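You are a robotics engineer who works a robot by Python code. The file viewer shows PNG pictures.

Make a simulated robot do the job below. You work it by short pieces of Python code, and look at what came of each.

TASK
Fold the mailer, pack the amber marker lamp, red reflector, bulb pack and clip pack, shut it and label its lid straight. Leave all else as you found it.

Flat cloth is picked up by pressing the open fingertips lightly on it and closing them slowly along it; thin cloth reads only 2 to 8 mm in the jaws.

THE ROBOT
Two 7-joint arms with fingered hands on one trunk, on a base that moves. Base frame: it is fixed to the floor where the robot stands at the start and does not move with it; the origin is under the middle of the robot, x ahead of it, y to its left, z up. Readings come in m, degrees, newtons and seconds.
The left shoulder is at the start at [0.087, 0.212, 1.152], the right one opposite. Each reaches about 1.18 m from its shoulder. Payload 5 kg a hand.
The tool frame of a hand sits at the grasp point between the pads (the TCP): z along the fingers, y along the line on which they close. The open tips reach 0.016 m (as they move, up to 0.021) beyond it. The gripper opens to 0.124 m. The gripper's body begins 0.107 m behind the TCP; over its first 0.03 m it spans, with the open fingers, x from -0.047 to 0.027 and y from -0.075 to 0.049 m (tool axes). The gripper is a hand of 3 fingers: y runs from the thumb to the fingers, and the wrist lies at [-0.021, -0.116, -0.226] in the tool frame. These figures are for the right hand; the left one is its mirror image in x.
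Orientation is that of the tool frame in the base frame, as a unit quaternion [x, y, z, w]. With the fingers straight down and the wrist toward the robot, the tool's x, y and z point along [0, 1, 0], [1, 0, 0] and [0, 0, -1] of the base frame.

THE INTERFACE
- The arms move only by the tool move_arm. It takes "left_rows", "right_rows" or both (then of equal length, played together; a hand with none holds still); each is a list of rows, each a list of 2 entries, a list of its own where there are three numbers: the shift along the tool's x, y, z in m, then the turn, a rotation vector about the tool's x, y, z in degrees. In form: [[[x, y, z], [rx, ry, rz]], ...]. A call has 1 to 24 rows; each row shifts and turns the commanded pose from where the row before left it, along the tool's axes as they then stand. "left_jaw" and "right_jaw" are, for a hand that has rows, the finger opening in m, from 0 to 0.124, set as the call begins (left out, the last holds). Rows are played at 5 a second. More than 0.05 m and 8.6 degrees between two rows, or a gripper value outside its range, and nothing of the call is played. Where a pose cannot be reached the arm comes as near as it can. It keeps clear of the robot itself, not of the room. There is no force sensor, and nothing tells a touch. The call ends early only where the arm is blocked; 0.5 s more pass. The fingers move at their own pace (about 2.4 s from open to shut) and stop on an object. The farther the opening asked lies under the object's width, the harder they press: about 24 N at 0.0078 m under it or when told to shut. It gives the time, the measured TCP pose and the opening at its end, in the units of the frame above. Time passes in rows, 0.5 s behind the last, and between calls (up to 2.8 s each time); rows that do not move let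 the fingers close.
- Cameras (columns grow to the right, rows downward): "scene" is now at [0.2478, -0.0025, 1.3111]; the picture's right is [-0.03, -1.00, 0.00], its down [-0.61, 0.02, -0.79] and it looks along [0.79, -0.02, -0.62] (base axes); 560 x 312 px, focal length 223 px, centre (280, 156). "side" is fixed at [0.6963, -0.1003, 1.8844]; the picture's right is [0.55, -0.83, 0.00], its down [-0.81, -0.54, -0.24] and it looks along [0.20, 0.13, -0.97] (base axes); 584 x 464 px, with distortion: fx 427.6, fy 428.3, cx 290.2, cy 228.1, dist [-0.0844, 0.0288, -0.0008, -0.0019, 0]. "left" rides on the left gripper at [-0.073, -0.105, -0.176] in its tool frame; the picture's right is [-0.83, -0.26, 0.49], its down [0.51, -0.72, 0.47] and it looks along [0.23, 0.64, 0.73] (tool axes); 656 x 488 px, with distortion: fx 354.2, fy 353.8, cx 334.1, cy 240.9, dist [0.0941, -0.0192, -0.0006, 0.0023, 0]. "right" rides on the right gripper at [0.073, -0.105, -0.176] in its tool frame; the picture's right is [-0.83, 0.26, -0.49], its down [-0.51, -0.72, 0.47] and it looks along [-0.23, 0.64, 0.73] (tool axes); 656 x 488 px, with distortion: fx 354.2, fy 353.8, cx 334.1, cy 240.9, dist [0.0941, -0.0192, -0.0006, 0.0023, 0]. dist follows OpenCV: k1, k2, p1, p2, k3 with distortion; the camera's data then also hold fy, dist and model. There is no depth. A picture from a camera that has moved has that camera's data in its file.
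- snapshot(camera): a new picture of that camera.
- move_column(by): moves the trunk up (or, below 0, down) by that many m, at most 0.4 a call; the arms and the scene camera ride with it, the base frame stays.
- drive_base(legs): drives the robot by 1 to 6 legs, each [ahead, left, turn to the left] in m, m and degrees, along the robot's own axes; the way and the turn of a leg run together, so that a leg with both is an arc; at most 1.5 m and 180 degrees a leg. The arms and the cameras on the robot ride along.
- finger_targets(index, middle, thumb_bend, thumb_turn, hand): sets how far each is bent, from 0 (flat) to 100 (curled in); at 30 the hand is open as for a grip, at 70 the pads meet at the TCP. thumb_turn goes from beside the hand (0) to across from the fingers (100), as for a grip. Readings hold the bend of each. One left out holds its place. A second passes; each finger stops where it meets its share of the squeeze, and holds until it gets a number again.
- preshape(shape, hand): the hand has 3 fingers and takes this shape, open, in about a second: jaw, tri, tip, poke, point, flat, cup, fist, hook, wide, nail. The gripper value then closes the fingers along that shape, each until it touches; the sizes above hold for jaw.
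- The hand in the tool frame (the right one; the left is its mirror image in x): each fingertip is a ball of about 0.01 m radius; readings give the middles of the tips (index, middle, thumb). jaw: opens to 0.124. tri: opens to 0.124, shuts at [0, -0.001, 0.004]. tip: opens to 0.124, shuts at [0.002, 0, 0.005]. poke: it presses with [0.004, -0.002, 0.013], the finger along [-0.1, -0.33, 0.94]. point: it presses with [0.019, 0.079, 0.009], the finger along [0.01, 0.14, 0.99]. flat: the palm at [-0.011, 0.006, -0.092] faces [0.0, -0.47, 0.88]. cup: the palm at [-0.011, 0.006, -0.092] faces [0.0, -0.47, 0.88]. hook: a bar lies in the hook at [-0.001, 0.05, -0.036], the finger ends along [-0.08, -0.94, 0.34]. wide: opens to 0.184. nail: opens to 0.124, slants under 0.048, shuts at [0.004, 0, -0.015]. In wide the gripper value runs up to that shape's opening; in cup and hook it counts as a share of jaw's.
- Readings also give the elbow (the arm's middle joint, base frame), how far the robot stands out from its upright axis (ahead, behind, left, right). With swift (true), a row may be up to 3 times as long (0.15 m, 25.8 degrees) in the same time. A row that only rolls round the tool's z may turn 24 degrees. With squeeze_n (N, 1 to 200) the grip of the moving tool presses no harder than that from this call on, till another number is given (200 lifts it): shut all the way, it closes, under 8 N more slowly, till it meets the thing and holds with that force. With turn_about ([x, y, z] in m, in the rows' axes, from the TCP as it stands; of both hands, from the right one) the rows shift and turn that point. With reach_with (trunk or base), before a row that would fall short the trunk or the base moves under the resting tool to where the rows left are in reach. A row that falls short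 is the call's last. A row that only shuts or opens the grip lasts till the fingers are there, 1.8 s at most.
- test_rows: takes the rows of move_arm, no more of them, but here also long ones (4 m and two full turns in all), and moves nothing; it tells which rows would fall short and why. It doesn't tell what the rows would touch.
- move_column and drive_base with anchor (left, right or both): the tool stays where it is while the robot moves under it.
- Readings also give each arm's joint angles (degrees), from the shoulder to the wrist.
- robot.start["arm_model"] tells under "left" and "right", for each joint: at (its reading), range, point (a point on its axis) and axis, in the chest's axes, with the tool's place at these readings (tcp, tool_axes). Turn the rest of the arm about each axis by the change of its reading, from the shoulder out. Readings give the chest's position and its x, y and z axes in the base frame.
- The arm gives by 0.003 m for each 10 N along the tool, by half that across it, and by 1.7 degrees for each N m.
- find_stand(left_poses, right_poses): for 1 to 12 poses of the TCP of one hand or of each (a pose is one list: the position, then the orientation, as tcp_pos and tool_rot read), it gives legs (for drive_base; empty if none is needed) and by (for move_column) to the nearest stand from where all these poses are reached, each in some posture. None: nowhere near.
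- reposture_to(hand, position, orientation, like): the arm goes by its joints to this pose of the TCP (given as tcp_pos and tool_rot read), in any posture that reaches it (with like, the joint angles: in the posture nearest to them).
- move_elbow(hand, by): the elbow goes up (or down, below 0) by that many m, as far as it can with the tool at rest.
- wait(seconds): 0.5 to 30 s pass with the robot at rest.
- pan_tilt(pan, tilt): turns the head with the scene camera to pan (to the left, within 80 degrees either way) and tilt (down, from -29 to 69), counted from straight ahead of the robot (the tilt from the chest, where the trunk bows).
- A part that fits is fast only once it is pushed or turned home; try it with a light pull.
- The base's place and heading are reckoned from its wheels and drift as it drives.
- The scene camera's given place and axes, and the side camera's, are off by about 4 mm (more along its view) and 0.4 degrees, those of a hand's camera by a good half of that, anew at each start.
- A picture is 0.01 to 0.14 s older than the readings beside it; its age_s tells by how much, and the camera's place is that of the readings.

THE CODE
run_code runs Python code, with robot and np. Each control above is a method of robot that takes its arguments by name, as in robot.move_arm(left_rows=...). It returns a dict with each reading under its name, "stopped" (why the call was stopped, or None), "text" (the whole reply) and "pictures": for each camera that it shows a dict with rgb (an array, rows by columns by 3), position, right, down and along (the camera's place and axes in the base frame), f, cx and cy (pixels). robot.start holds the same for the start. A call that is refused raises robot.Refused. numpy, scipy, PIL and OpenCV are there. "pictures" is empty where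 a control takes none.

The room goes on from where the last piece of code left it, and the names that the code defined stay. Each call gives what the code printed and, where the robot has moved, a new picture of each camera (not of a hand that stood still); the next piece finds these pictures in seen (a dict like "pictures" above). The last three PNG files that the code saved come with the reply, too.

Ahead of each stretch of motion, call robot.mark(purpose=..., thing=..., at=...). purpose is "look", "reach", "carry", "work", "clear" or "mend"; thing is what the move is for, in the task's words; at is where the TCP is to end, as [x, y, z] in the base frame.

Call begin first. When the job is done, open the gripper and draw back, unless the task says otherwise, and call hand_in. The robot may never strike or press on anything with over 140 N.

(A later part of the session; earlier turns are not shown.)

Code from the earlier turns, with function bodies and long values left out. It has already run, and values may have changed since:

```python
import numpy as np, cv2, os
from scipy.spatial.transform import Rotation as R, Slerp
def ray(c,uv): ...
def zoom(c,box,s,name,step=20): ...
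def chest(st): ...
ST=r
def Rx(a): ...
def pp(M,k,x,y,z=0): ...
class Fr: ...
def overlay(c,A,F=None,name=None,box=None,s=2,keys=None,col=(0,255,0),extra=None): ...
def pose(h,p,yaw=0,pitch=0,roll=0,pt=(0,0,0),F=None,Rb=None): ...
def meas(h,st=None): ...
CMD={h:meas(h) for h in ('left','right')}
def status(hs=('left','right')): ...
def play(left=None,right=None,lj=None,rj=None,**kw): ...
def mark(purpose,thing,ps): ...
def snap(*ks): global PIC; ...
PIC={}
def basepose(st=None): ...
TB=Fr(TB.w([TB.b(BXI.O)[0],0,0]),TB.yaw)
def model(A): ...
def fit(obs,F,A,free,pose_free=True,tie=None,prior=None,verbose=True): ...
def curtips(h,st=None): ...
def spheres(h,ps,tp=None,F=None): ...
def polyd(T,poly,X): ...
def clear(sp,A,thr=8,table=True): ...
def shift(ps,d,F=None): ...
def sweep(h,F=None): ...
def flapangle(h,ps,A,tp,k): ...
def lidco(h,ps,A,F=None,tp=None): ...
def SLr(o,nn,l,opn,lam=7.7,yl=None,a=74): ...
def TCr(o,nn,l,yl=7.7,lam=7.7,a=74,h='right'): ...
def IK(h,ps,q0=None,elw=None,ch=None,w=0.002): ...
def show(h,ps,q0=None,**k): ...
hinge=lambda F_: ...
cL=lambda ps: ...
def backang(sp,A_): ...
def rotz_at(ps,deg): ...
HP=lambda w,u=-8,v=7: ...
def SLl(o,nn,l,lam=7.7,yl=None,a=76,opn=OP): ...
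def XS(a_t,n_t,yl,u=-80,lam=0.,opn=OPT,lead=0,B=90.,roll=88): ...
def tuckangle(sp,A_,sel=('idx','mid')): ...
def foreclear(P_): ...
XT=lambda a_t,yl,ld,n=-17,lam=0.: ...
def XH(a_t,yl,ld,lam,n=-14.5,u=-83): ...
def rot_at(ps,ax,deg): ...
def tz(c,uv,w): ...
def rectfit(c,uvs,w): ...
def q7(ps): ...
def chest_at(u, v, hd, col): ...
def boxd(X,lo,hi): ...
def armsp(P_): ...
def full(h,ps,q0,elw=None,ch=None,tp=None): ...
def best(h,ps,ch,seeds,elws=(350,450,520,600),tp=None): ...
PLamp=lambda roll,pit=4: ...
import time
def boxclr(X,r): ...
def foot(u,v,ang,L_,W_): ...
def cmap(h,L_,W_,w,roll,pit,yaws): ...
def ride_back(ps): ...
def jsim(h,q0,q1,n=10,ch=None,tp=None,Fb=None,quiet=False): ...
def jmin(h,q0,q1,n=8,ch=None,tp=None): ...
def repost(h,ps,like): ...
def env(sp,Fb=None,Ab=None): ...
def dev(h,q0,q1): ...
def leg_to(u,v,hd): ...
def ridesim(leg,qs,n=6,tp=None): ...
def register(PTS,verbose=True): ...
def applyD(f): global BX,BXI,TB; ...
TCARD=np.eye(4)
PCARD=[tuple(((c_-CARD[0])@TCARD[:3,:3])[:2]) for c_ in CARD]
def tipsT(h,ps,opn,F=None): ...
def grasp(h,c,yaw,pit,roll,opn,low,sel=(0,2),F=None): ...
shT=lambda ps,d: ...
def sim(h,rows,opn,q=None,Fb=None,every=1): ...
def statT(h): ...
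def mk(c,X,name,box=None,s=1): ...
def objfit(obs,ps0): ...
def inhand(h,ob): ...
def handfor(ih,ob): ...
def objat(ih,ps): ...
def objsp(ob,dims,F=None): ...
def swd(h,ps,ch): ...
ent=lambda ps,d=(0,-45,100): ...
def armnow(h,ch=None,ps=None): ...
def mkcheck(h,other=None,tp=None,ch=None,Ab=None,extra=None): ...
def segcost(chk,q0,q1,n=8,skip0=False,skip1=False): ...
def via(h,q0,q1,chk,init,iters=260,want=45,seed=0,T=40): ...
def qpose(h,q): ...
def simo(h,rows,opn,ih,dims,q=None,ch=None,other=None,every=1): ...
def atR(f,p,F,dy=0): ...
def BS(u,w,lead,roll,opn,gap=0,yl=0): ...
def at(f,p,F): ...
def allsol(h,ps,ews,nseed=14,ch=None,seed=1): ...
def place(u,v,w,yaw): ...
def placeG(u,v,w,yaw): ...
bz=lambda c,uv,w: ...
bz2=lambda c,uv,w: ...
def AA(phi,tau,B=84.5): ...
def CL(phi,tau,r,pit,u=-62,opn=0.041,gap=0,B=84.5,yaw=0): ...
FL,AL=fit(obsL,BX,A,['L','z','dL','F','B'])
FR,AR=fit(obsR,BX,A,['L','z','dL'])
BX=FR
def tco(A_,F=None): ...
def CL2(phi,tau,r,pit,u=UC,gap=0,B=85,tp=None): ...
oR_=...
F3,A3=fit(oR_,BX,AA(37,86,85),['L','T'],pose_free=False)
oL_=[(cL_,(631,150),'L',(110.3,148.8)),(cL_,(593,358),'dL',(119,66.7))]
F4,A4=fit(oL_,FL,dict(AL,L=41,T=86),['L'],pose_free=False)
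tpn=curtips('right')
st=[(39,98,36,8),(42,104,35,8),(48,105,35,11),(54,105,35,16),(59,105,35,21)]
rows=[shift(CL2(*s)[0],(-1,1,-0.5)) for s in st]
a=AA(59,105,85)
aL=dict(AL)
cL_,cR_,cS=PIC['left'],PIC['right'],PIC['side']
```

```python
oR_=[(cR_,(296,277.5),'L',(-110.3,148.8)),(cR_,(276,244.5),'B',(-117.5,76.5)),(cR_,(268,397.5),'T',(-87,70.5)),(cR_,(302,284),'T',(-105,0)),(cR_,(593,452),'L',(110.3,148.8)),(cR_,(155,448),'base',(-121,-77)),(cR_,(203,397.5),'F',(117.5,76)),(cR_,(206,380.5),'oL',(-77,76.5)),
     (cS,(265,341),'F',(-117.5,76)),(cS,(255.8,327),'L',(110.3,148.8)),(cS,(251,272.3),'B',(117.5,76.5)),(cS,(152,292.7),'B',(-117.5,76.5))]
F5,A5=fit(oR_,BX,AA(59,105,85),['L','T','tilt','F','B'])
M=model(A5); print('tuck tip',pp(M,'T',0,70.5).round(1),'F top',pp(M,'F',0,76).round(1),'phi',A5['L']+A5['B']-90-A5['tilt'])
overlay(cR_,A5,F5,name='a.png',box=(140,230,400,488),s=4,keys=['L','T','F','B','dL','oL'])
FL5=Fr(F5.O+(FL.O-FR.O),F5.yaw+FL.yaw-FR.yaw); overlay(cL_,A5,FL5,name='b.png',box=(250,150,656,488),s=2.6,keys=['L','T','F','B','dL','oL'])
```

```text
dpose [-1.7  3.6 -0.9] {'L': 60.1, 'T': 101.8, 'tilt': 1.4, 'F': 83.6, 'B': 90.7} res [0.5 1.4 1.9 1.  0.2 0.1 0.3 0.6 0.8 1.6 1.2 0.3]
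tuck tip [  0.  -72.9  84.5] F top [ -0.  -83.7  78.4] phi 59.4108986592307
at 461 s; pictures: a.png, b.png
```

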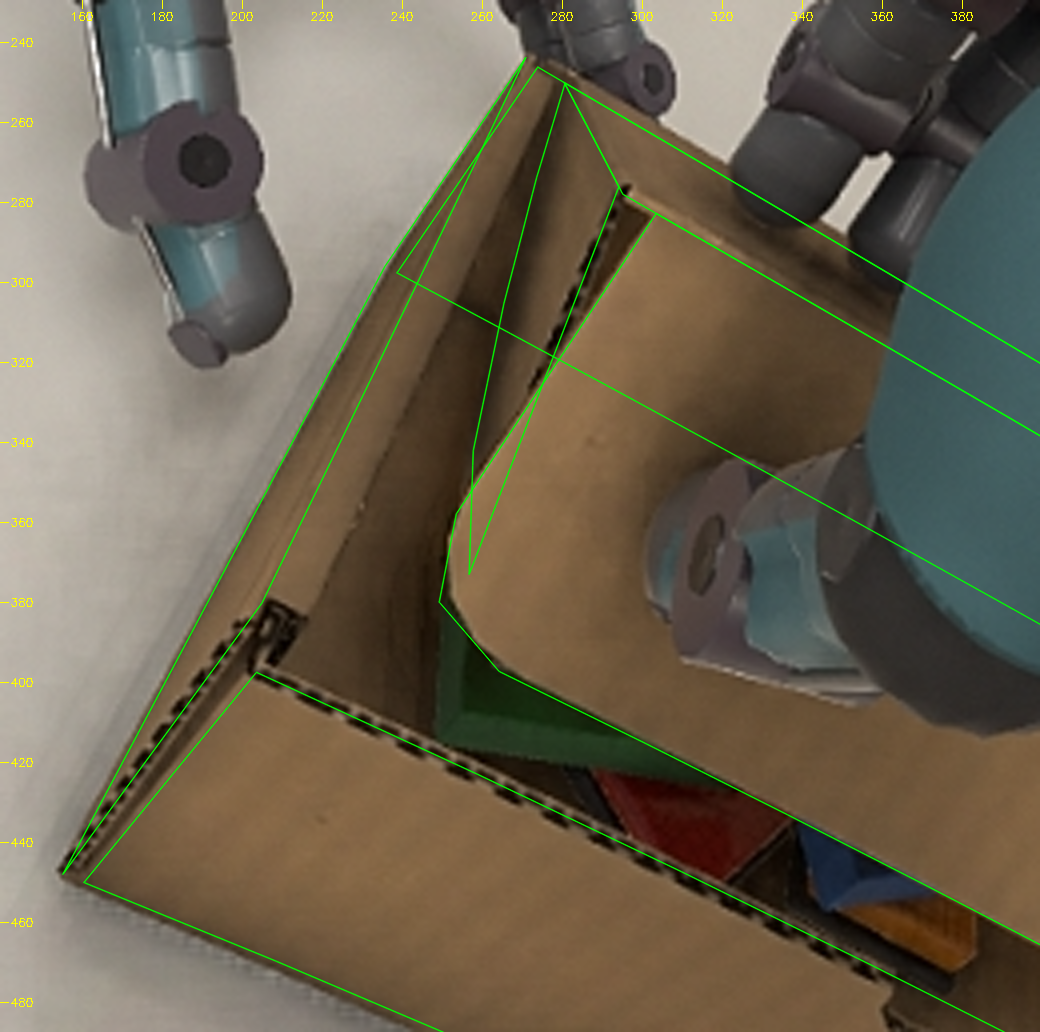

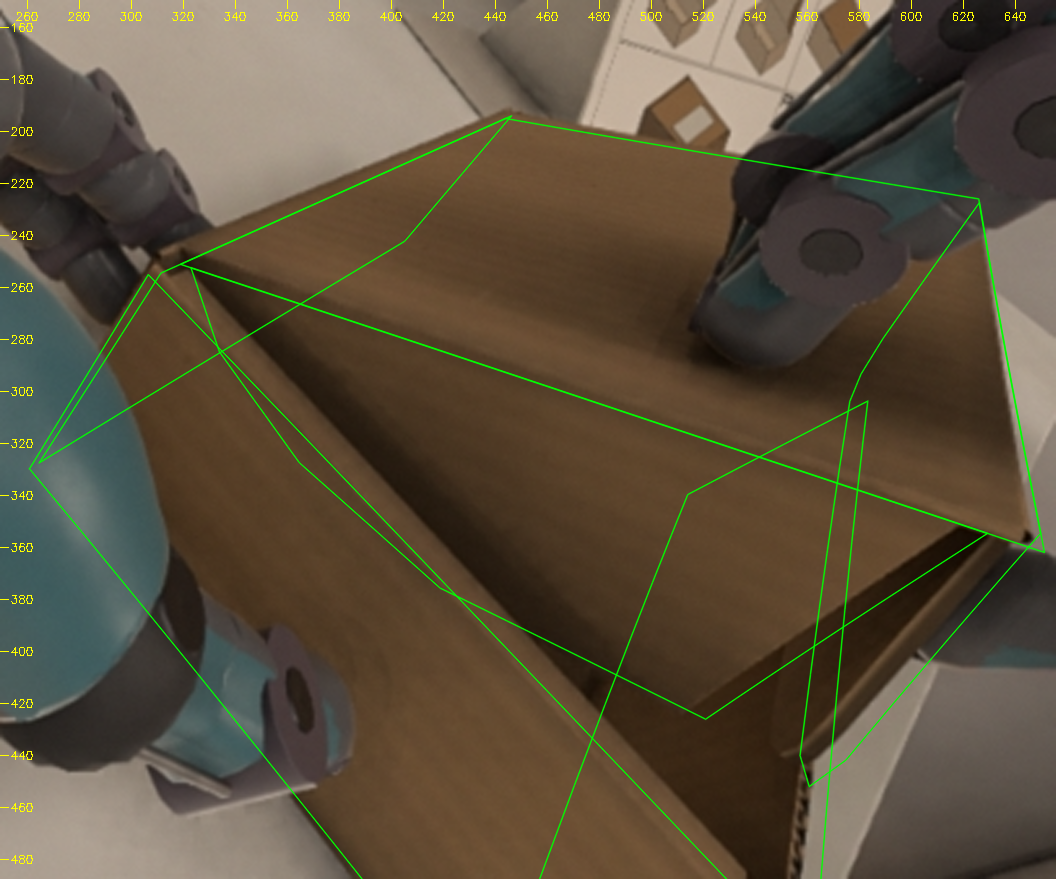

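```python
def prof(c,uv,F):
    o,d=ray(c,uv); o=F.b(o); d=F.R.T@d; n=np.array([d[2],-d[1]]); n/=np.linalg.norm(n); return n,n@o[1:],o,d
def cross(lst):
    N=np.array([x[0] for x in lst]); b=np.array([x[1] for x in lst]); s=np.linalg.lstsq(N,b,rcond=None)[0]; return s.round(1),(N@s-b).round(1),N.round(2).tolist()
Ft=cross([prof(cR_,(215,404),F5),prof(cR_,(355,471),F5),prof(cL_,(560,445),FL5),prof(cL_,(555.5,486),FL5),prof(cS,(225,350.5),F5)]); print('F top',Ft)
Tt=cross([prof(cR_,(280,404),F5),prof(cR_,(395,463.5),F5),prof(cL_,(552,440.5),FL5),prof(cS,(225,346),F5)]); print('T tip',Tt)
print(F5.b(cL_['position']),F5.b(cR_['position']),F5.b(cS['position']))
```

```text
F top (array([-82.7,  74.8]), array([ 0.5,  0.4,  0.4,  0.4, -1.5]), [[-0.84, -0.54], [-0.84, -0.54], [-0.79, 0.62], [-0.79, 0.62], [-1.0, 0.0]])
T tip (array([-72.7,  83.5]), array([ 0.9,  0.3,  1.2, -1.9]), [[-0.81, -0.59], [-0.81, -0.58], [-0.8, 0.6], [-1.0, -0.01]])
[-276.4507   16.7747  203.3   ] [-143.2708 -202.5291  264.8   ] [ 173.8464  -80.8707 1061.7   ]
at 461 s; pictures: none, as the robot has not moved
```

```python
hinge=F5.w((0,79,76)); axu=F5.R[:,0]
def rotH(ps,deg,P=None,ax=None):
    P=hinge if P is None else P; Q=R.from_rotvec((axu if ax is None else ax)*np.radians(deg)).as_matrix(); return (P+Q@(ps[0]-P),Q@ps[1])
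c0=CMD['right']
rows=[shift(rotH(c0,d),(0,1.2,0)) for d in (3,6,9,11.5)]
tpn=curtips('right')
for p in rows: print(F5.b(p[0]+tpn@p[1].T/1000).round(0).tolist())
play(right=rows)
status(); snap()
```

```text
[[-84.0, -13.0, 138.0], [-60.0, -12.0, 137.0], [-76.0, -69.0, 114.0]]
[[-84.0, -16.0, 133.0], [-60.0, -15.0, 132.0], [-76.0, -71.0, 106.0]]
[[-84.0, -19.0, 128.0], [-60.0, -18.0, 127.0], [-76.0, -72.0, 98.0]]
[[-84.0, -21.0, 123.0], [-60.0, -20.0, 123.0], [-76.0, -73.0, 91.0]]
left tcp [-122.4   50.3   53.6] err [0.4 0.7 0.9] [0.2 0.1 0.2] w 0.092 jaw [40.0, 40.0, 41.0, 99.0] elb [-509. -161.  499.] q [ 55.  91. -92.  91.  28.  42. 106.]
   tips [[-84.8, 92.7, 59.8], [-95.3, 99.2, 37.8], [-151.8, 0.7, 51.6]]
right tcp [-76.3 -43.4 110.3] err [ 0.7 -0.3 -0.6] [-0.6  0.2  0.1] w 0.0399 wide [57.0, 57.0, 57.0, 100.0] elb [ 328. -476.  185.] q [ 61.  -4. -94. 105. -16. -70.  70.]
   tips [[-85.5, -16.2, 122.5], [-61.4, -15.3, 121.8], [-76.3, -67.7, 90.3]]
at 462 s; pictures: scene, right, side
```

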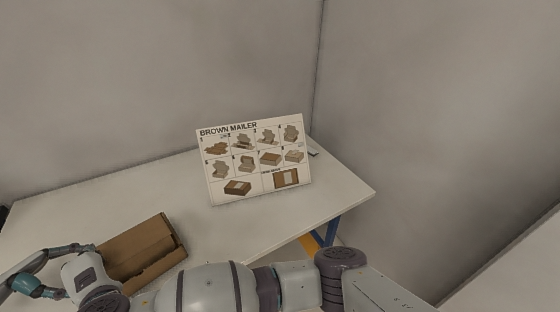

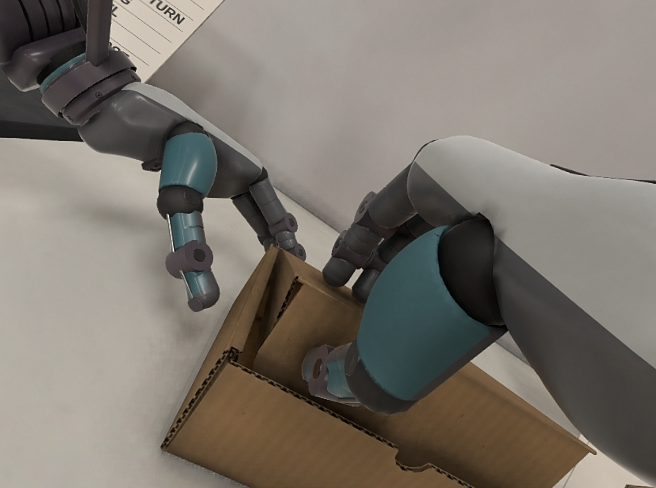

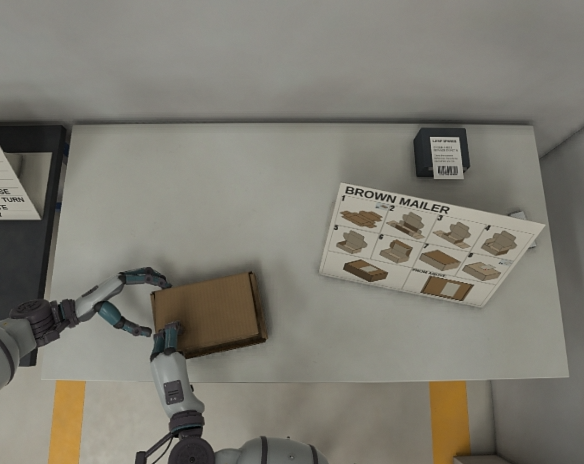

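```python
tpn=curtips('right'); fm=(tpn[0]+tpn[1])/2
def FP(phi,pit,s=108.6,dz=0,u=-73.5):
    e=np.radians(90-phi); return pose('right',(u,83-s*np.cos(e)+11.3*np.sin(e),76+s*np.sin(e)+11.3*np.cos(e)+dz),0,pit,pt=fm)
rows=[FP(74,25),FP(78,17),FP(82,9.5),FP(86,2),FP(90,-4),FP(90,-6,dz=-4)]
q=ST['right_joint angles']
for p in rows:
    q,e,P_,sp=full('right',p,q,None,None,tpn); print(BX.b(p[0]+tpn@p[1].T/1000).round(0).tolist(),q.round(0),round(e),env(sp)['table'])
play(right=rows)
status(); snap(); zoom(PIC['left'],(250,150,656,488),2.6,'a.png',20)
```

```text
[[-86.0, -19.0, 117.0], [-61.0, -18.0, 116.0], [-76.0, -74.0, 91.0]] [ 62.  -5. -92. 105.  -7. -74.  66.] 0 (125, 'th1')
[[-86.0, -21.0, 110.0], [-61.0, -21.0, 109.0], [-76.0, -79.0, 92.0]] [ 63.  -7. -89. 103.   2. -77.  62.] 0 (131, 'th1')
[[-86.0, -23.0, 103.0], [-61.0, -23.0, 102.0], [-76.0, -83.0, 93.0]] [ 64.  -9. -87. 101.  10. -81.  59.] 0 (136, 'th1')
[[-86.0, -25.0, 95.0], [-61.0, -24.0, 94.0], [-76.0, -85.0, 93.0]] [ 64. -11. -84.  97.  18. -84.  56.] 0 (133, 'mid1')
[[-86.0, -26.0, 88.0], [-61.0, -25.0, 87.0], [-76.0, -86.0, 92.0]] [ 65. -12. -83.  94.  23. -87.  53.] 0 (123, 'mid1')
[[-86.0, -26.0, 84.0], [-61.0, -26.0, 83.0], [-76.0, -86.0, 90.0]] [ 65. -13. -82.  93.  25. -87.  52.] 0 (118, 'mid1')
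left tcp [-123.    48.8   51.9] err [-0.2 -0.8 -0.8] [ 0.2 -0.   0. ] w 0.0913 jaw [41.0, 40.0, 41.0, 99.0] elb [-507. -162.  497.] q [ 55.  91. -92.  91.  28.  42. 106.]
   tips [[-85.1, 89.8, 57.6], [-95.7, 97.7, 36.1], [-152.5, -0.7, 49.9]]
right tcp [-76.1 -53.   93.2] err [0.2 1.7 2.2] [0.3 0.1 0.2] w 0.0406 wide [56.0, 57.0, 57.0, 100.0] elb [ 309. -394.  268.] q [ 72. -12. -87.  93.  31. -84.  58.]
   tips [[-85.4, -24.0, 86.2], [-61.3, -23.7, 85.1], [-76.6, -85.8, 92.2]]
at 464 s; pictures: scene, right, side, a.png
```

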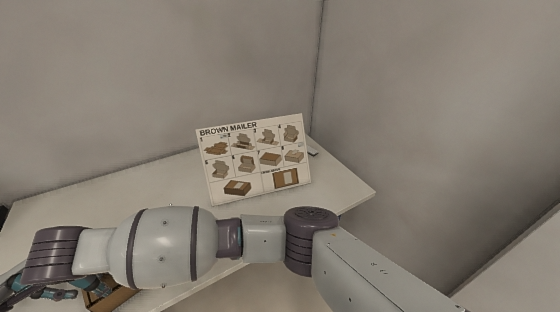

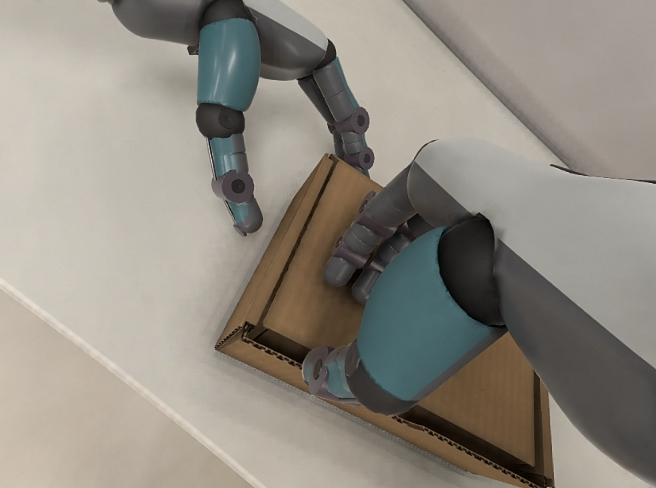

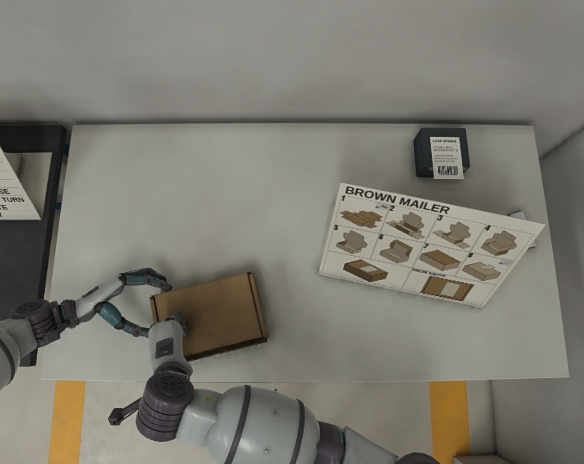

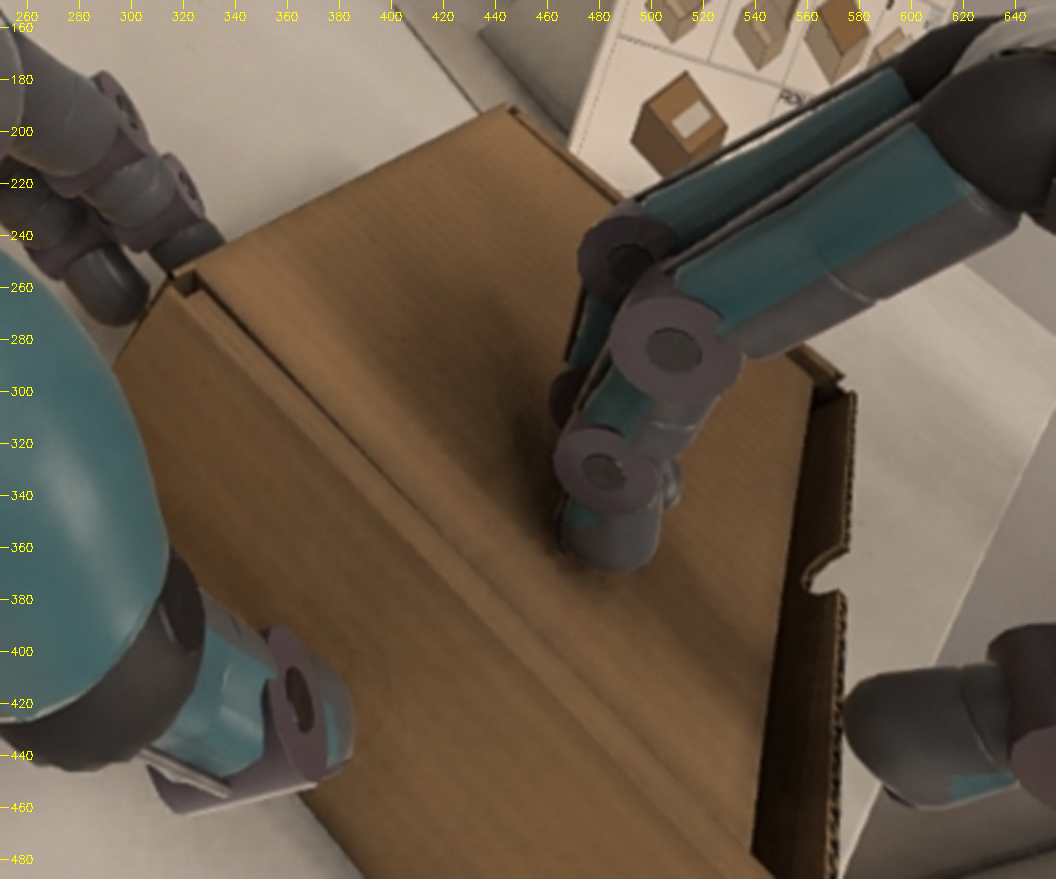

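```python
ph=FP(90,-6,dz=-9)
play(right=[ph,ph]); status(['right']); snap('left'); zoom(PIC['left'],(400,240,656,488),4,'a.png',20)
up1=FP(90,-2,dz=35)
mark('clear','mailer lid',up1)
play(right=[FP(90,-6,dz=-3),FP(90,-6,dz=3),FP(90,-5,dz=14),up1]); status(['right']); snap('left'); zoom(PIC['left'],(400,240,656,488),4,'b.png',20)
```

```text
right tcp [-74.8 -52.3  92.5] err [1.5 2.4 6.5] [0.8 0.3 0. ] w 0.0412 wide [57.0, 57.0, 57.0, 100.0] elb [ 311. -397.  267.] q [ 72. -12. -87.  93.  30. -84.  59.]
   tips [[-84.1, -23.2, 85.8], [-60.0, -23.0, 84.6], [-75.4, -85.1, 91.2]]
right tcp [-75.7 -54.3 126.9] err [ 0.6  0.9 -1. ] [-0.1  0.   0.1] w 0.0407 wide [56.0, 57.0, 57.0, 100.0] elb [ 318. -388.  276.] q [ 73. -12. -86.  97.  29. -86.  60.]
   tips [[-85.0, -24.9, 121.7], [-60.9, -24.6, 120.7], [-76.3, -86.9, 123.8]]
at 466 s; pictures: scene, right, side, a.png, b.png
```

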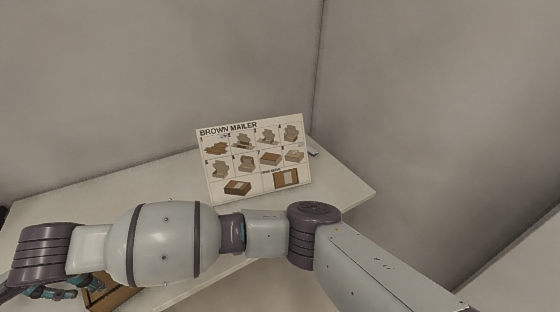

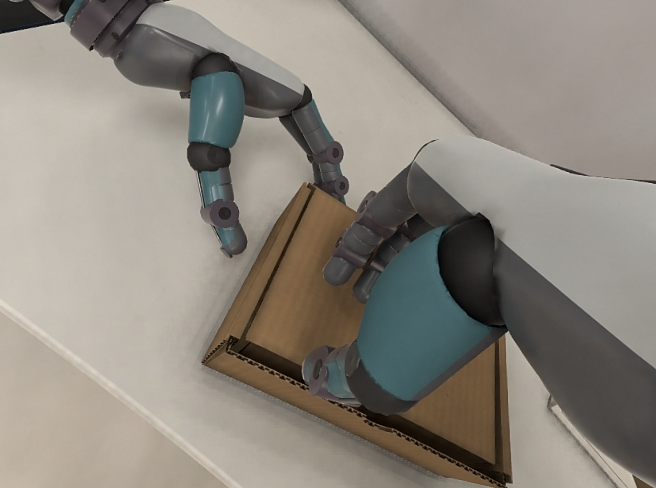

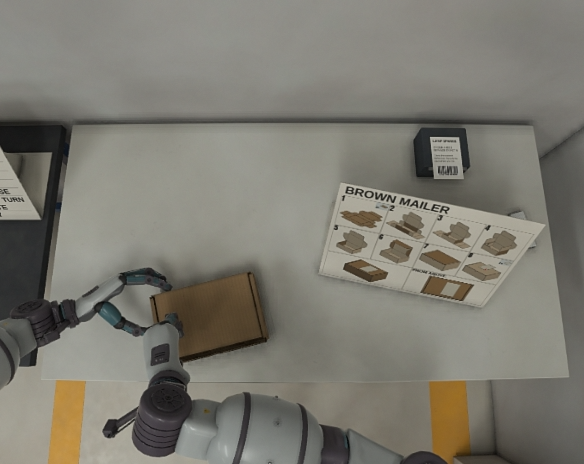

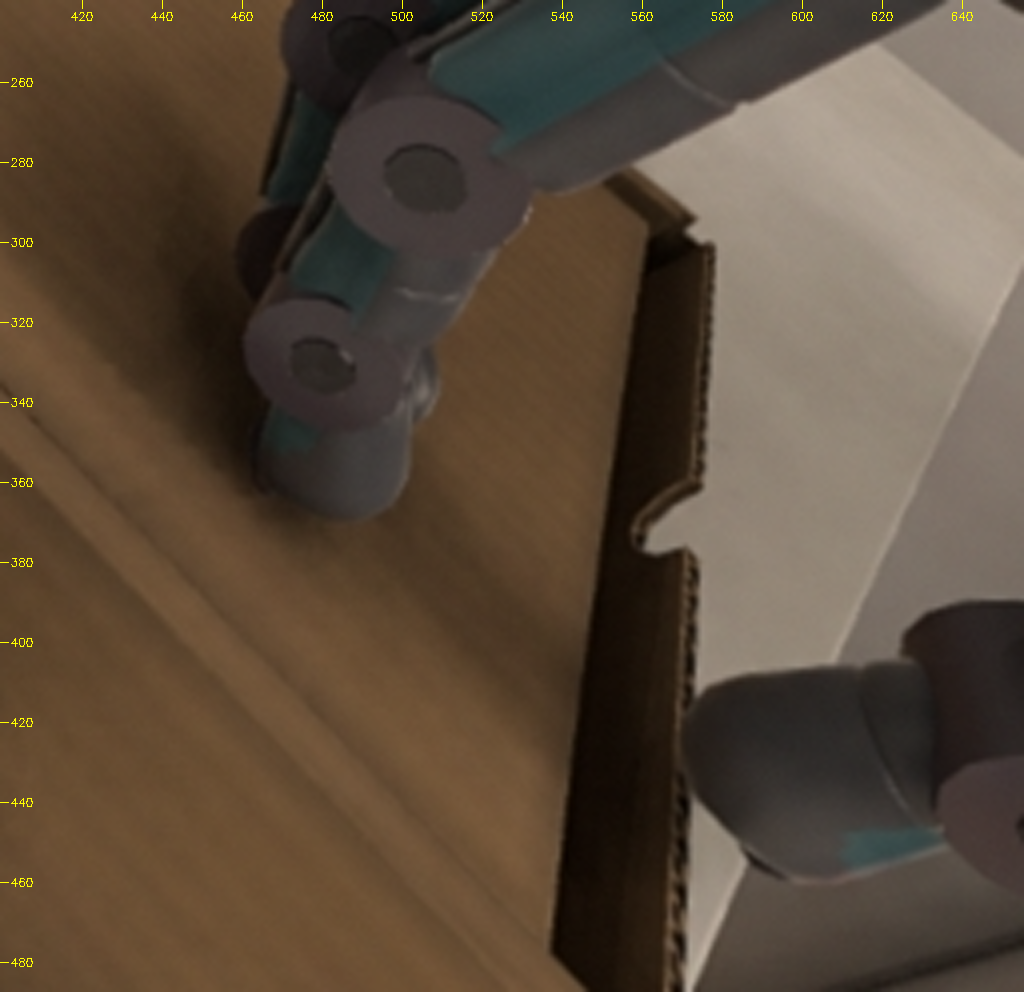

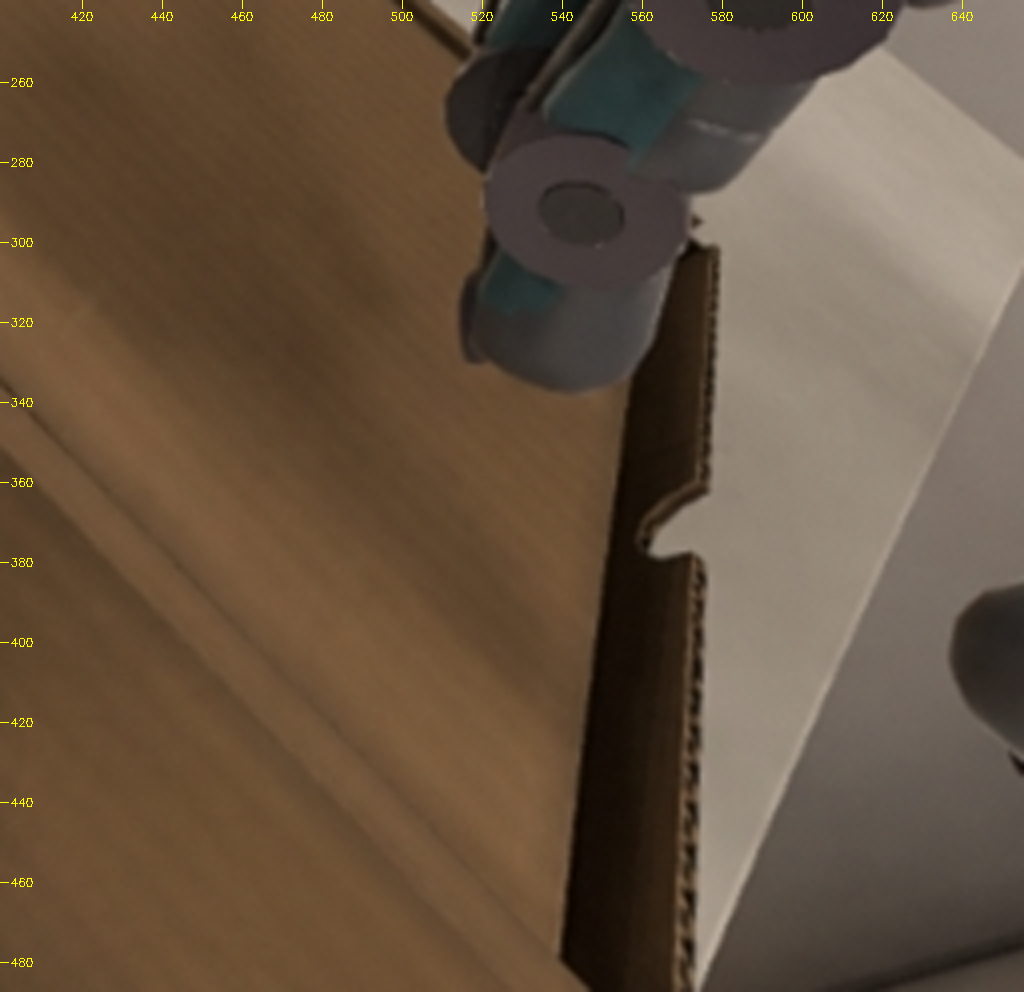

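```python
snap()
zoom(PIC['side'],(400,115,560,260),7,'a.png',10); zoom(PIC['left'],(400,70,500,160),10,'b.png',10)
print({k:v for k,v in ST.items() if k not in ('pictures','text') and not k.startswith(('left','right'))})
```

```text
{'stopped': None, 'time_s': 465.6, 'trunk travel left (down, up)': [-0.526, 0.038], 'robot x, y, heading': [0.1583, -0.3896, 5.5], 'stands out': [0.547, 0.26, 0.825, 0.289], 'chest position': [0.1755, -0.3851, 1.3462], 'chest axes': [[0.9607, 0.0887, -0.2629], [-0.0919, 0.9958, -0.0001], [0.2617, 0.0243, 0.9648]], 'head pan, tilt': [-1.6, 38.0]}
at 466 s; pictures: a.png, b.png
```

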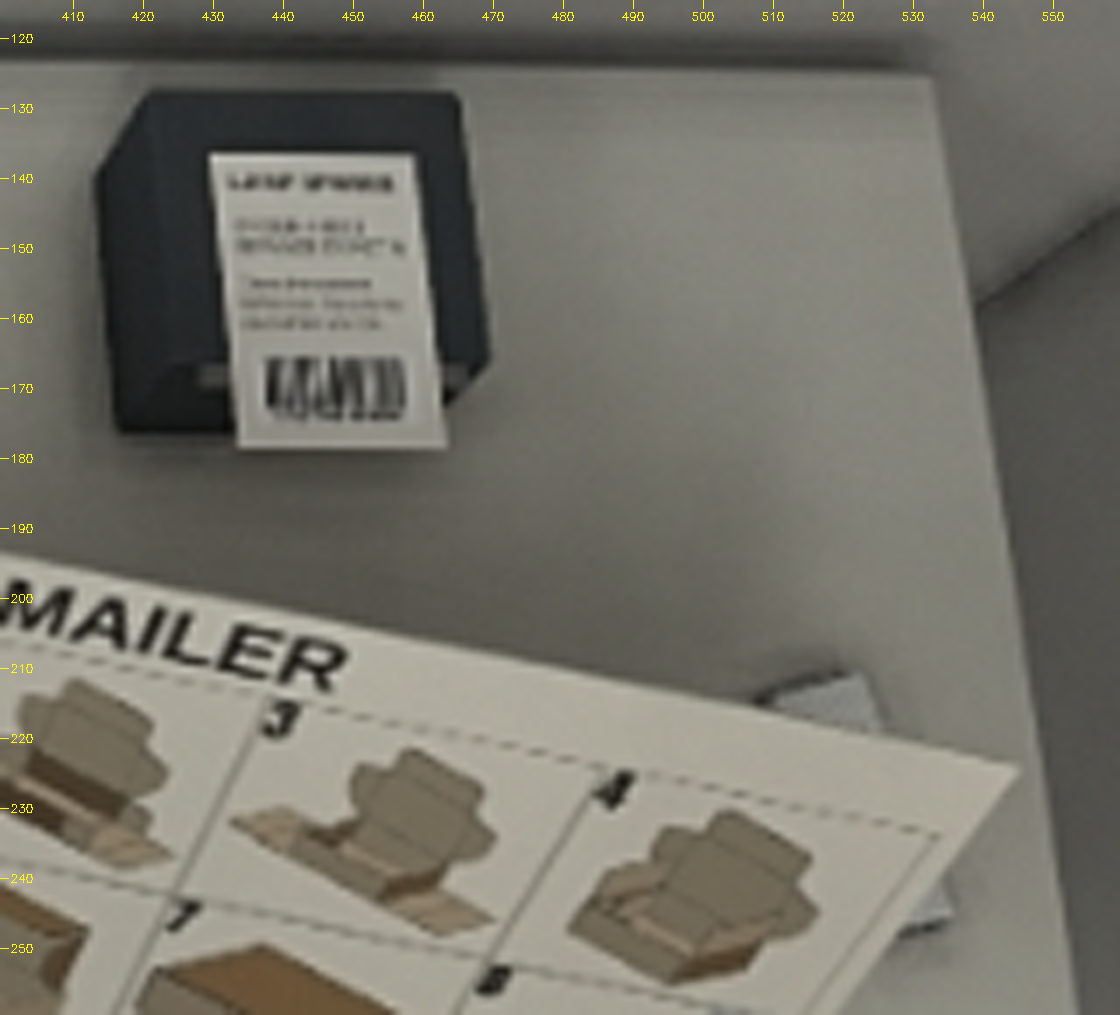

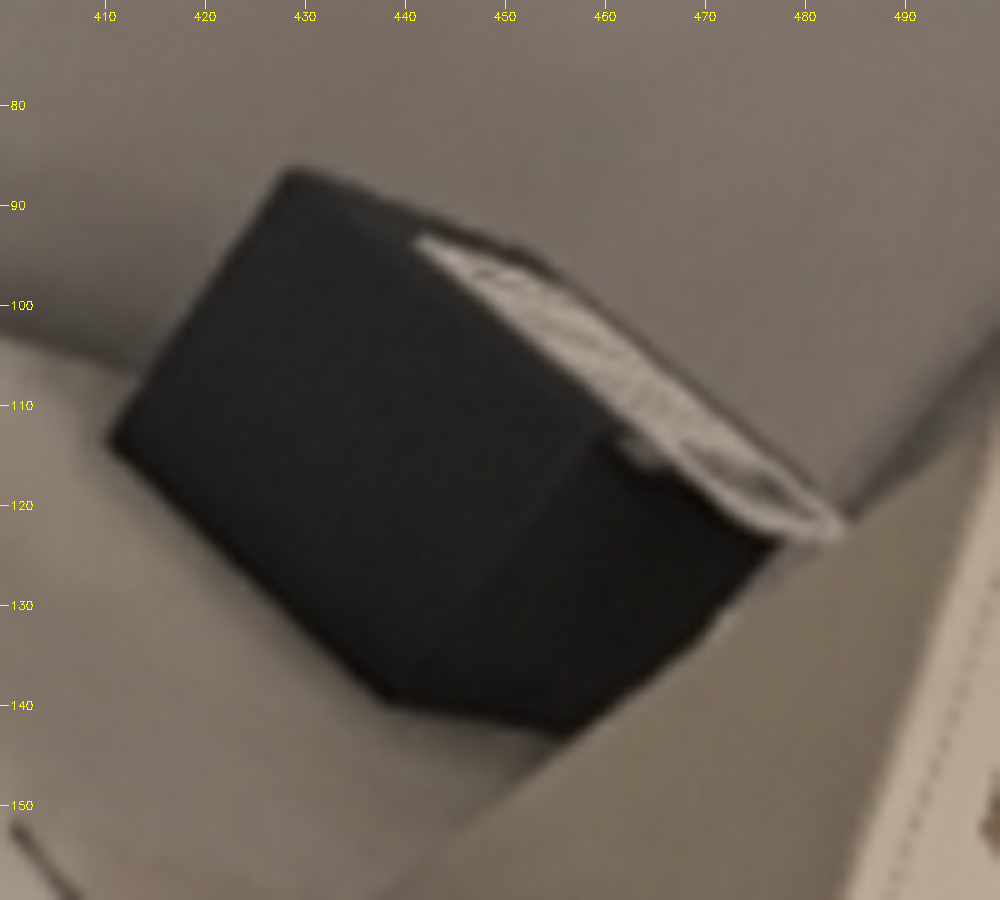

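```python
cS=PIC['side']
print('label',[tz(cS,p,74).round(1).tolist() for p in [(429.3,136.5),(458.6,136.7),(463.3,178.3),(433.4,178.3)]])
print('bar',[tz(cS,p,72).round(1).tolist() for p in [(427.8,169.7),(466,169.7),(427.8,166.6)]],'disp top',[tz(cS,p,73).round(0).tolist() for p in [(421,127.5),(465,127.8),(469.7,166),(424,166.3)]],'bot',[tz(cS,p,-2).round(0).tolist() for p in [(413,139),(416,176.3)]])
print('white',[tz(cS,p,15).round(0).tolist() for p in [(507,215),(522,210.5),(535.5,245.5),(528,248)]])
print('table z',TB.O[2])
def RP(az,p,tilt=0):
    a,p=np.radians(az),np.radians(p); z=np.array([np.cos(a)*np.cos(p),np.sin(a)*np.cos(p),-np.sin(p)]); y=np.array([-np.cos(a)*np.sin(p),-np.sin(a)*np.sin(p),-np.cos(p)]); return np.c_[np.cross(y,z),y,z]
def GP(az,p,P=(668,498,74)): return pose('right',P,Rb=RP(az,p),F=TB,pt=(2,0,5))
tpT=np.array([[4,22,5],[-16,2,-50],[2,-22,4.]])
def ev2(sp):
    X,r,n=sp; o={}; o['card']=polyd(TCARD,PCARD,X)-r; o['pil']=np.minimum(boxd(X,(935,-900,-900),(1200,-385,2000)),1100-X[:,0])-r
    o['disp']=np.minimum(boxd(X,(591,520,0),(709,625,74)),boxd(X,(604,512,68),(700,521,74)))-r; o['tab']=boxd(X,(-345,0,-32),(930,680,-2))-r; o['white']=boxd(X,(800,320,0),(890,450,45))-r; o['wall']=690-X[:,1]-r
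    return {k:(int(round(d.min())),str(n[d.argmin()])) for k,d in o.items()}
for az in (150,160,170):
  for p in (5,15):
    s=spheres('right',GP(az,p),tpT,F=TB); print(az,p,ev2(s))
```

```text
label [[611.5, 599.2, 74.0], [688.2, 599.6, 74.0], [688.1, 486.5, 74.0], [611.9, 486.0, 74.0]]
bar [[600.3, 509.4, 72.0], [698.5, 510.2, 72.0], [601.0, 517.7, 72.0]] disp top [[592.0, 625.0, 73.0], [708.0, 626.0, 73.0], [709.0, 520.0, 73.0], [591.0, 518.0, 73.0]] bot [[593.0, 629.0, -2.0], [592.0, 520.0, -2.0]]
white [[821.0, 408.0, 15.0], [863.0, 421.0, 15.0], [887.0, 327.0, 15.0], [866.0, 321.0, 15.0]]
table z 0.8227
150 5 {'card': (36, 'wrist'), 'pil': (193, 'wrist'), 'disp': (11, 'idx3'), 'tab': (21, 'mid1'), 'white': (17, 'palm'), 'wall': (182, 'th3')}
150 15 {'card': (12, 'wrist'), 'pil': (217, 'wrist'), 'disp': (12, 'idx3'), 'tab': (30, 'mid1'), 'white': (25, 'palm'), 'wall': (180, 'th3')}
160 5 {'card': (70, 'wrist'), 'pil': (178, 'wrist'), 'disp': (11, 'idx3'), 'tab': (21, 'mid1'), 'white': (15, 'palm'), 'wall': (166, 'cam')}
160 15 {'card': (46, 'wrist'), 'pil': (203, 'wrist'), 'disp': (11, 'idx3'), 'tab': (30, 'mid1'), 'white': (24, 'palm'), 'wall': (157, 'cam')}
170 5 {'card': (103, 'wrist'), 'pil': (169, 'wrist'), 'disp': (11, 'idx3'), 'tab': (21, 'mid1'), 'white': (12, 'palm'), 'wall': (131, 'cam')}
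170 15 {'card': (79, 'wrist'), 'pil': (196, 'wrist'), 'disp': (11, 'idx3'), 'tab': (30, 'mid1'), 'white': (20, 'palm'), 'wall': (127, 'cam')}
at 466 s; pictures: none, as the robot has not moved
```

```python
G0=GP(165,12,(666,497.5,74))
res=[]
t0=time.time()
for (u,v,hd) in [(450,-380,-15),(520,-380,-15),(520,-380,0),(580,-370,0),(450,-380,-28),(520,-340,-10)]:
    ch=chest_at(u,v,hd,0.18); print((u,v,hd),'swd',swd('right',G0,ch))
    for ew,q,el in allsol('right',G0,(300,400,500),nseed=6,ch=ch):
        _,e,P_,sp=full('right',G0,q,ew,ch,tpT); ev=ev2(sp); print('   ',ew,q.round(0).astype(int).tolist(),el.round(0),'card',ev['card'],'pil',ev['pil'])
print(time.time()-t0)
```

```text
(450, -380, -15) swd 892
    300 [75, 13, -50, 39, -92, 75, -80] [847. -15. 300.] card (13, 'fore') pil (164, 'upper')
    300 [75, 13, -50, 39, 88, -75, 100] [847. -15. 300.] card (13, 'fore') pil (164, 'upper')
    400 [92, 16, -106, 39, 143, -58, 91] [876.  12. 400.] card (23, 'fore') pil (149, 'upper')
    400 [92, 16, -106, 39, -37, 58, -89] [876.  12. 400.] card (23, 'fore') pil (149, 'upper')
(520, -380, -15) swd 880
    300 [76, 12, -59, 44, -87, 69, -74] [909. -12. 300.] card (31, 'fore') pil (102, 'upper')
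    300 [76, 12, -59, 44, 93, -69, 106] [909. -12. 300.] card (31, 'fore') pil (102, 'upper')
    400 [92, 14, -105, 44, 139, -53, 98] [932.  19. 400.] card (38, 'fore') pil (93, 'upper')
    400 [92, 14, -105, 44, -41, 53, -82] [932.  19. 400.] card (38, 'fore') pil (93, 'upper')
(520, -380, 0) swd 828
    300 [71, 35, -60, 61, -81, 62, -66] [979.   3. 300.] card (50, 'fore') pil (46, 'upper')
    300 [71, 35, -60, 61, 99, -62, 114] [979.   3. 300.] card (50, 'fore') pil (46, 'upper')
    400 [89, 38, -97, 61, 129, -48, 107] [997.  37. 400.] card (55, 'fore') pil (28, 'upper')
    400 [89, 38, -97, 61, -51, 48, -73] [997.  37. 400.] card (55, 'fore') pil (28, 'upper')
    400 [91, -20, 103, 61, -51, -91, 55] [599. 100. 400.] card (-50, 'fore') pil (132, 'upper')
    500 [106, 30, -137, 61, -5, 39, -96] [951.  81. 500.] card (51, 'fore') pil (74, 'upper')
(580, -370, 0) swd 812
    300 [72, 33, -64, 66, -83, 58, -59] [1028.   20.  300.] card (63, 'fore') pil (-3, 'upper')
    300 [72, 33, -64, 66, 97, -58, 121] [1028.   20.  300.] card (63, 'fore') pil (-3, 'upper')
    400 [89, 36, -98, 66, 125, -44, 113] [1042.   57.  400.] card (67, 'wrist') pil (-17, 'upper')
    400 [89, 36, -98, 66, -55, 44, -67] [1042.   57.  400.] card (67, 'fore') pil (-17, 'upper')
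    500 [106, 29, -134, 66, -11, 34, -90] [998.  98. 500.] card (63, 'fore') pil (27, 'upper')
(450, -380, -28) swd 939
(520, -340, -10) swd 825
    300 [74, 27, -67, 62, -81, 62, -65] [984.   4. 300.] card (51, 'fore') pil (41, 'upper')
    300 [74, 27, -67, 62, 99, -62, 115] [984.   4. 300.] card (51, 'fore') pil (41, 'upper')
    400 [90, 28, -101, 62, 129, -47, 107] [1001.   38.  400.] card (56, 'fore') pil (24, 'upper')
    400 [90, 28, -101, 62, -51, 47, -73] [1001.   38.  400.] card (56, 'fore') pil (24, 'upper')
    500 [106, 21, -136, 62, -7, 39, -95] [956.  82. 500.] card (52, 'fore') pil (69, 'upper')
33.307220220565796
at 466 s; pictures: none, as the robot has not moved
```

```python
print(robot.start.get('stands out'), tz(PIC['side'],(260,455),-823).round(0))
SU,SV,SH=510,-380,-8
chN=chest_at(SU,SV,SH,0.18)
ch0=chest(ST); b0=TB.b(basepose()[:3,3]); hd0=ST['robot x, y, heading'][2]-TB.yaw-90; print(b0,hd0, TB.b(ch0[0]), TB.b(chest_at(b0[0],b0[1],hd0,0.18)[0]))
q=np.array([89,28,-101,55,135,-50,103.])
desc=[G0,shT(G0,(45,-12,0)),shT(G0,(50,-14,60)),shT(G0,(40,-25,140)),shT(G0,(20,-45,220)),shT(G0,(-10,-70,300))]
for i,p in enumerate(desc):
    q,e,P_,sp=full('right',p,q,400 if i==0 else None,chN,tpT); print(TB.b(p[0]).round(0),q.round(0).astype(int).tolist(),round(e),P_[3].round(0),swd('right',p,chN),ev2(sp))
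qH=q.copy(); HN=desc[-1]
def tocur(ps): 
    Rr=ch0[1]@chN[1].T; return (ch0[0]+Rr@(ps[0]-chN[0]),Rr@ps[1])
H0=tocur(HN); print(TB.b(H0[0]).round(0))
# placing pose
for th,p in ((27,12),(15,30)):
    Rb=Rx(-th)@RP(165,p); ps=pose('right',(34,55-101*np.cos(np.radians(th)),76+101*np.sin(np.radians(th))),Rb=Rb,pt=(2,0,5))
    for ew,qq,el in allsol('right',ps,(300,450),nseed=5,ch=chN): print(th,p,ew,qq.round(0).astype(int).tolist(),el.round(0))
    s=spheres('right',ps,np.array([[4,10,5],[-16,2,-50],[2,-10,4.]])); d=boxd(s[0],(-122,-86,0),(122,86,76))-s[1]; print('lid clr',d.min().round(),s[2][d.argmin()])
```

```text
[0.844, 0.286, 0.629, 0.701] [ 133. -374. -823.]
[ 200.4651 -495.603  -822.7   ] -28.007669357661058 [ 206.2082 -478.7772  523.5   ] [ 207.7469 -481.9124  524.074 ]
[670. 494.  75.] [91, 26, -101, 53, 134, -51, 102] 0 [961.  25. 400.] 857 {'card': (46, 'fore'), 'pil': (64, 'upper'), 'disp': (11, 'idx3'), 'tab': (27, 'mid1'), 'white': (20, 'palm'), 'wall': (144, 'cam')}
[715. 482.  75.] [90, 30, -101, 54, 134, -53, 99] 0 [987.   9. 401.] 854 {'card': (86, 'fore'), 'pil': (38, 'upper'), 'disp': (24, 'th3'), 'tab': (27, 'mid1'), 'white': (-2, 'mid1'), 'wall': (156, 'cam')}
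[720. 480. 135.] [95, 33, -101, 59, 134, -53, 104] 0 [1009.    3.  438.] 835 {'card': (100, 'wrist'), 'pil': (16, 'upper'), 'disp': (42, 'idx3'), 'tab': (87, 'mid1'), 'white': (50, 'mid1'), 'wall': (158, 'cam')}
[710. 469. 215.] [102, 36, -103, 68, 132, -54, 111] 0 [1032.   -9.  485.] 804 {'card': (91, 'wrist'), 'pil': (-7, 'upper'), 'disp': (110, 'idx2'), 'tab': (167, 'mid1'), 'white': (128, 'mid1'), 'wall': (169, 'cam')}
[690. 449. 295.] [108, 39, -103, 76, 131, -55, 119] 0 [1049.  -22.  532.] 771 {'card': (74, 'palm'), 'pil': (-24, 'upper'), 'disp': (188, 'idx2'), 'tab': (247, 'mid1'), 'white': (209, 'idx1'), 'wall': (189, 'cam')}
[660. 424. 375.] [115, 40, -103, 83, 130, -55, 127] 0 [1057.  -34.  577.] 738 {'card': (84, 'mid1'), 'pil': (-32, 'upper'), 'disp': (268, 'idx1'), 'tab': (327, 'mid1'), 'white': (294, 'idx1'), 'wall': (214, 'cam')}
[618. 210. 375.]
27 12 300 [78, -3, -86, 84, -88, 62, -8] [720.  52. 300.]
27 12 450 [98, -6, -110, 84, -59, 41, -16] [704.  99. 450.]
27 12 450 [98, -6, -110, 84, 121, -41, 164] [704.  99. 450.]
lid clr 13.0 idx1
15 30 300 [77, -9, -85, 83, -103, 78, -5] [674.  49. 300.]
15 30 450 [98, -11, -107, 83, -79, 56, -5] [664.  96. 450.]
lid clr 5.0 idx2
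at 466 s; pictures: none, as the robot has not moved
```

```python
cS,cH=PIC['side'],PIC['scene']
zoom(cS,(440,60,584,464),3,'a.png',20); zoom(cH,(280,0,560,312),3.4,'b.png',20)
def vplane(c,uv):
    o,d=ray(c,uv); o=TB.b(o); d=TB.R.T@d; n=np.array([d[1],-d[0]]); n/=np.linalg.norm(n); return n,n@o[:2]
L_=[vplane(cS,(542,156)),vplane(cS,(582,130)),vplane(cH,(313,100)),vplane(cH,(323,10))]
print(cross(L_))
print([tz(cS,p,-823).round(0).tolist() for p in [(491,385),(495,430)]])
```

```text
(array([1118.8,  689.4]), array([ 3.6, -3.5,  3.2, -3.3]), [[0.56, -0.83], [0.55, -0.83], [0.78, -0.63], [0.78, -0.63]])
[[1117.0, -109.0, -823.0], [1119.0, -291.0, -823.0]]
at 466 s; pictures: a.png, b.png
```

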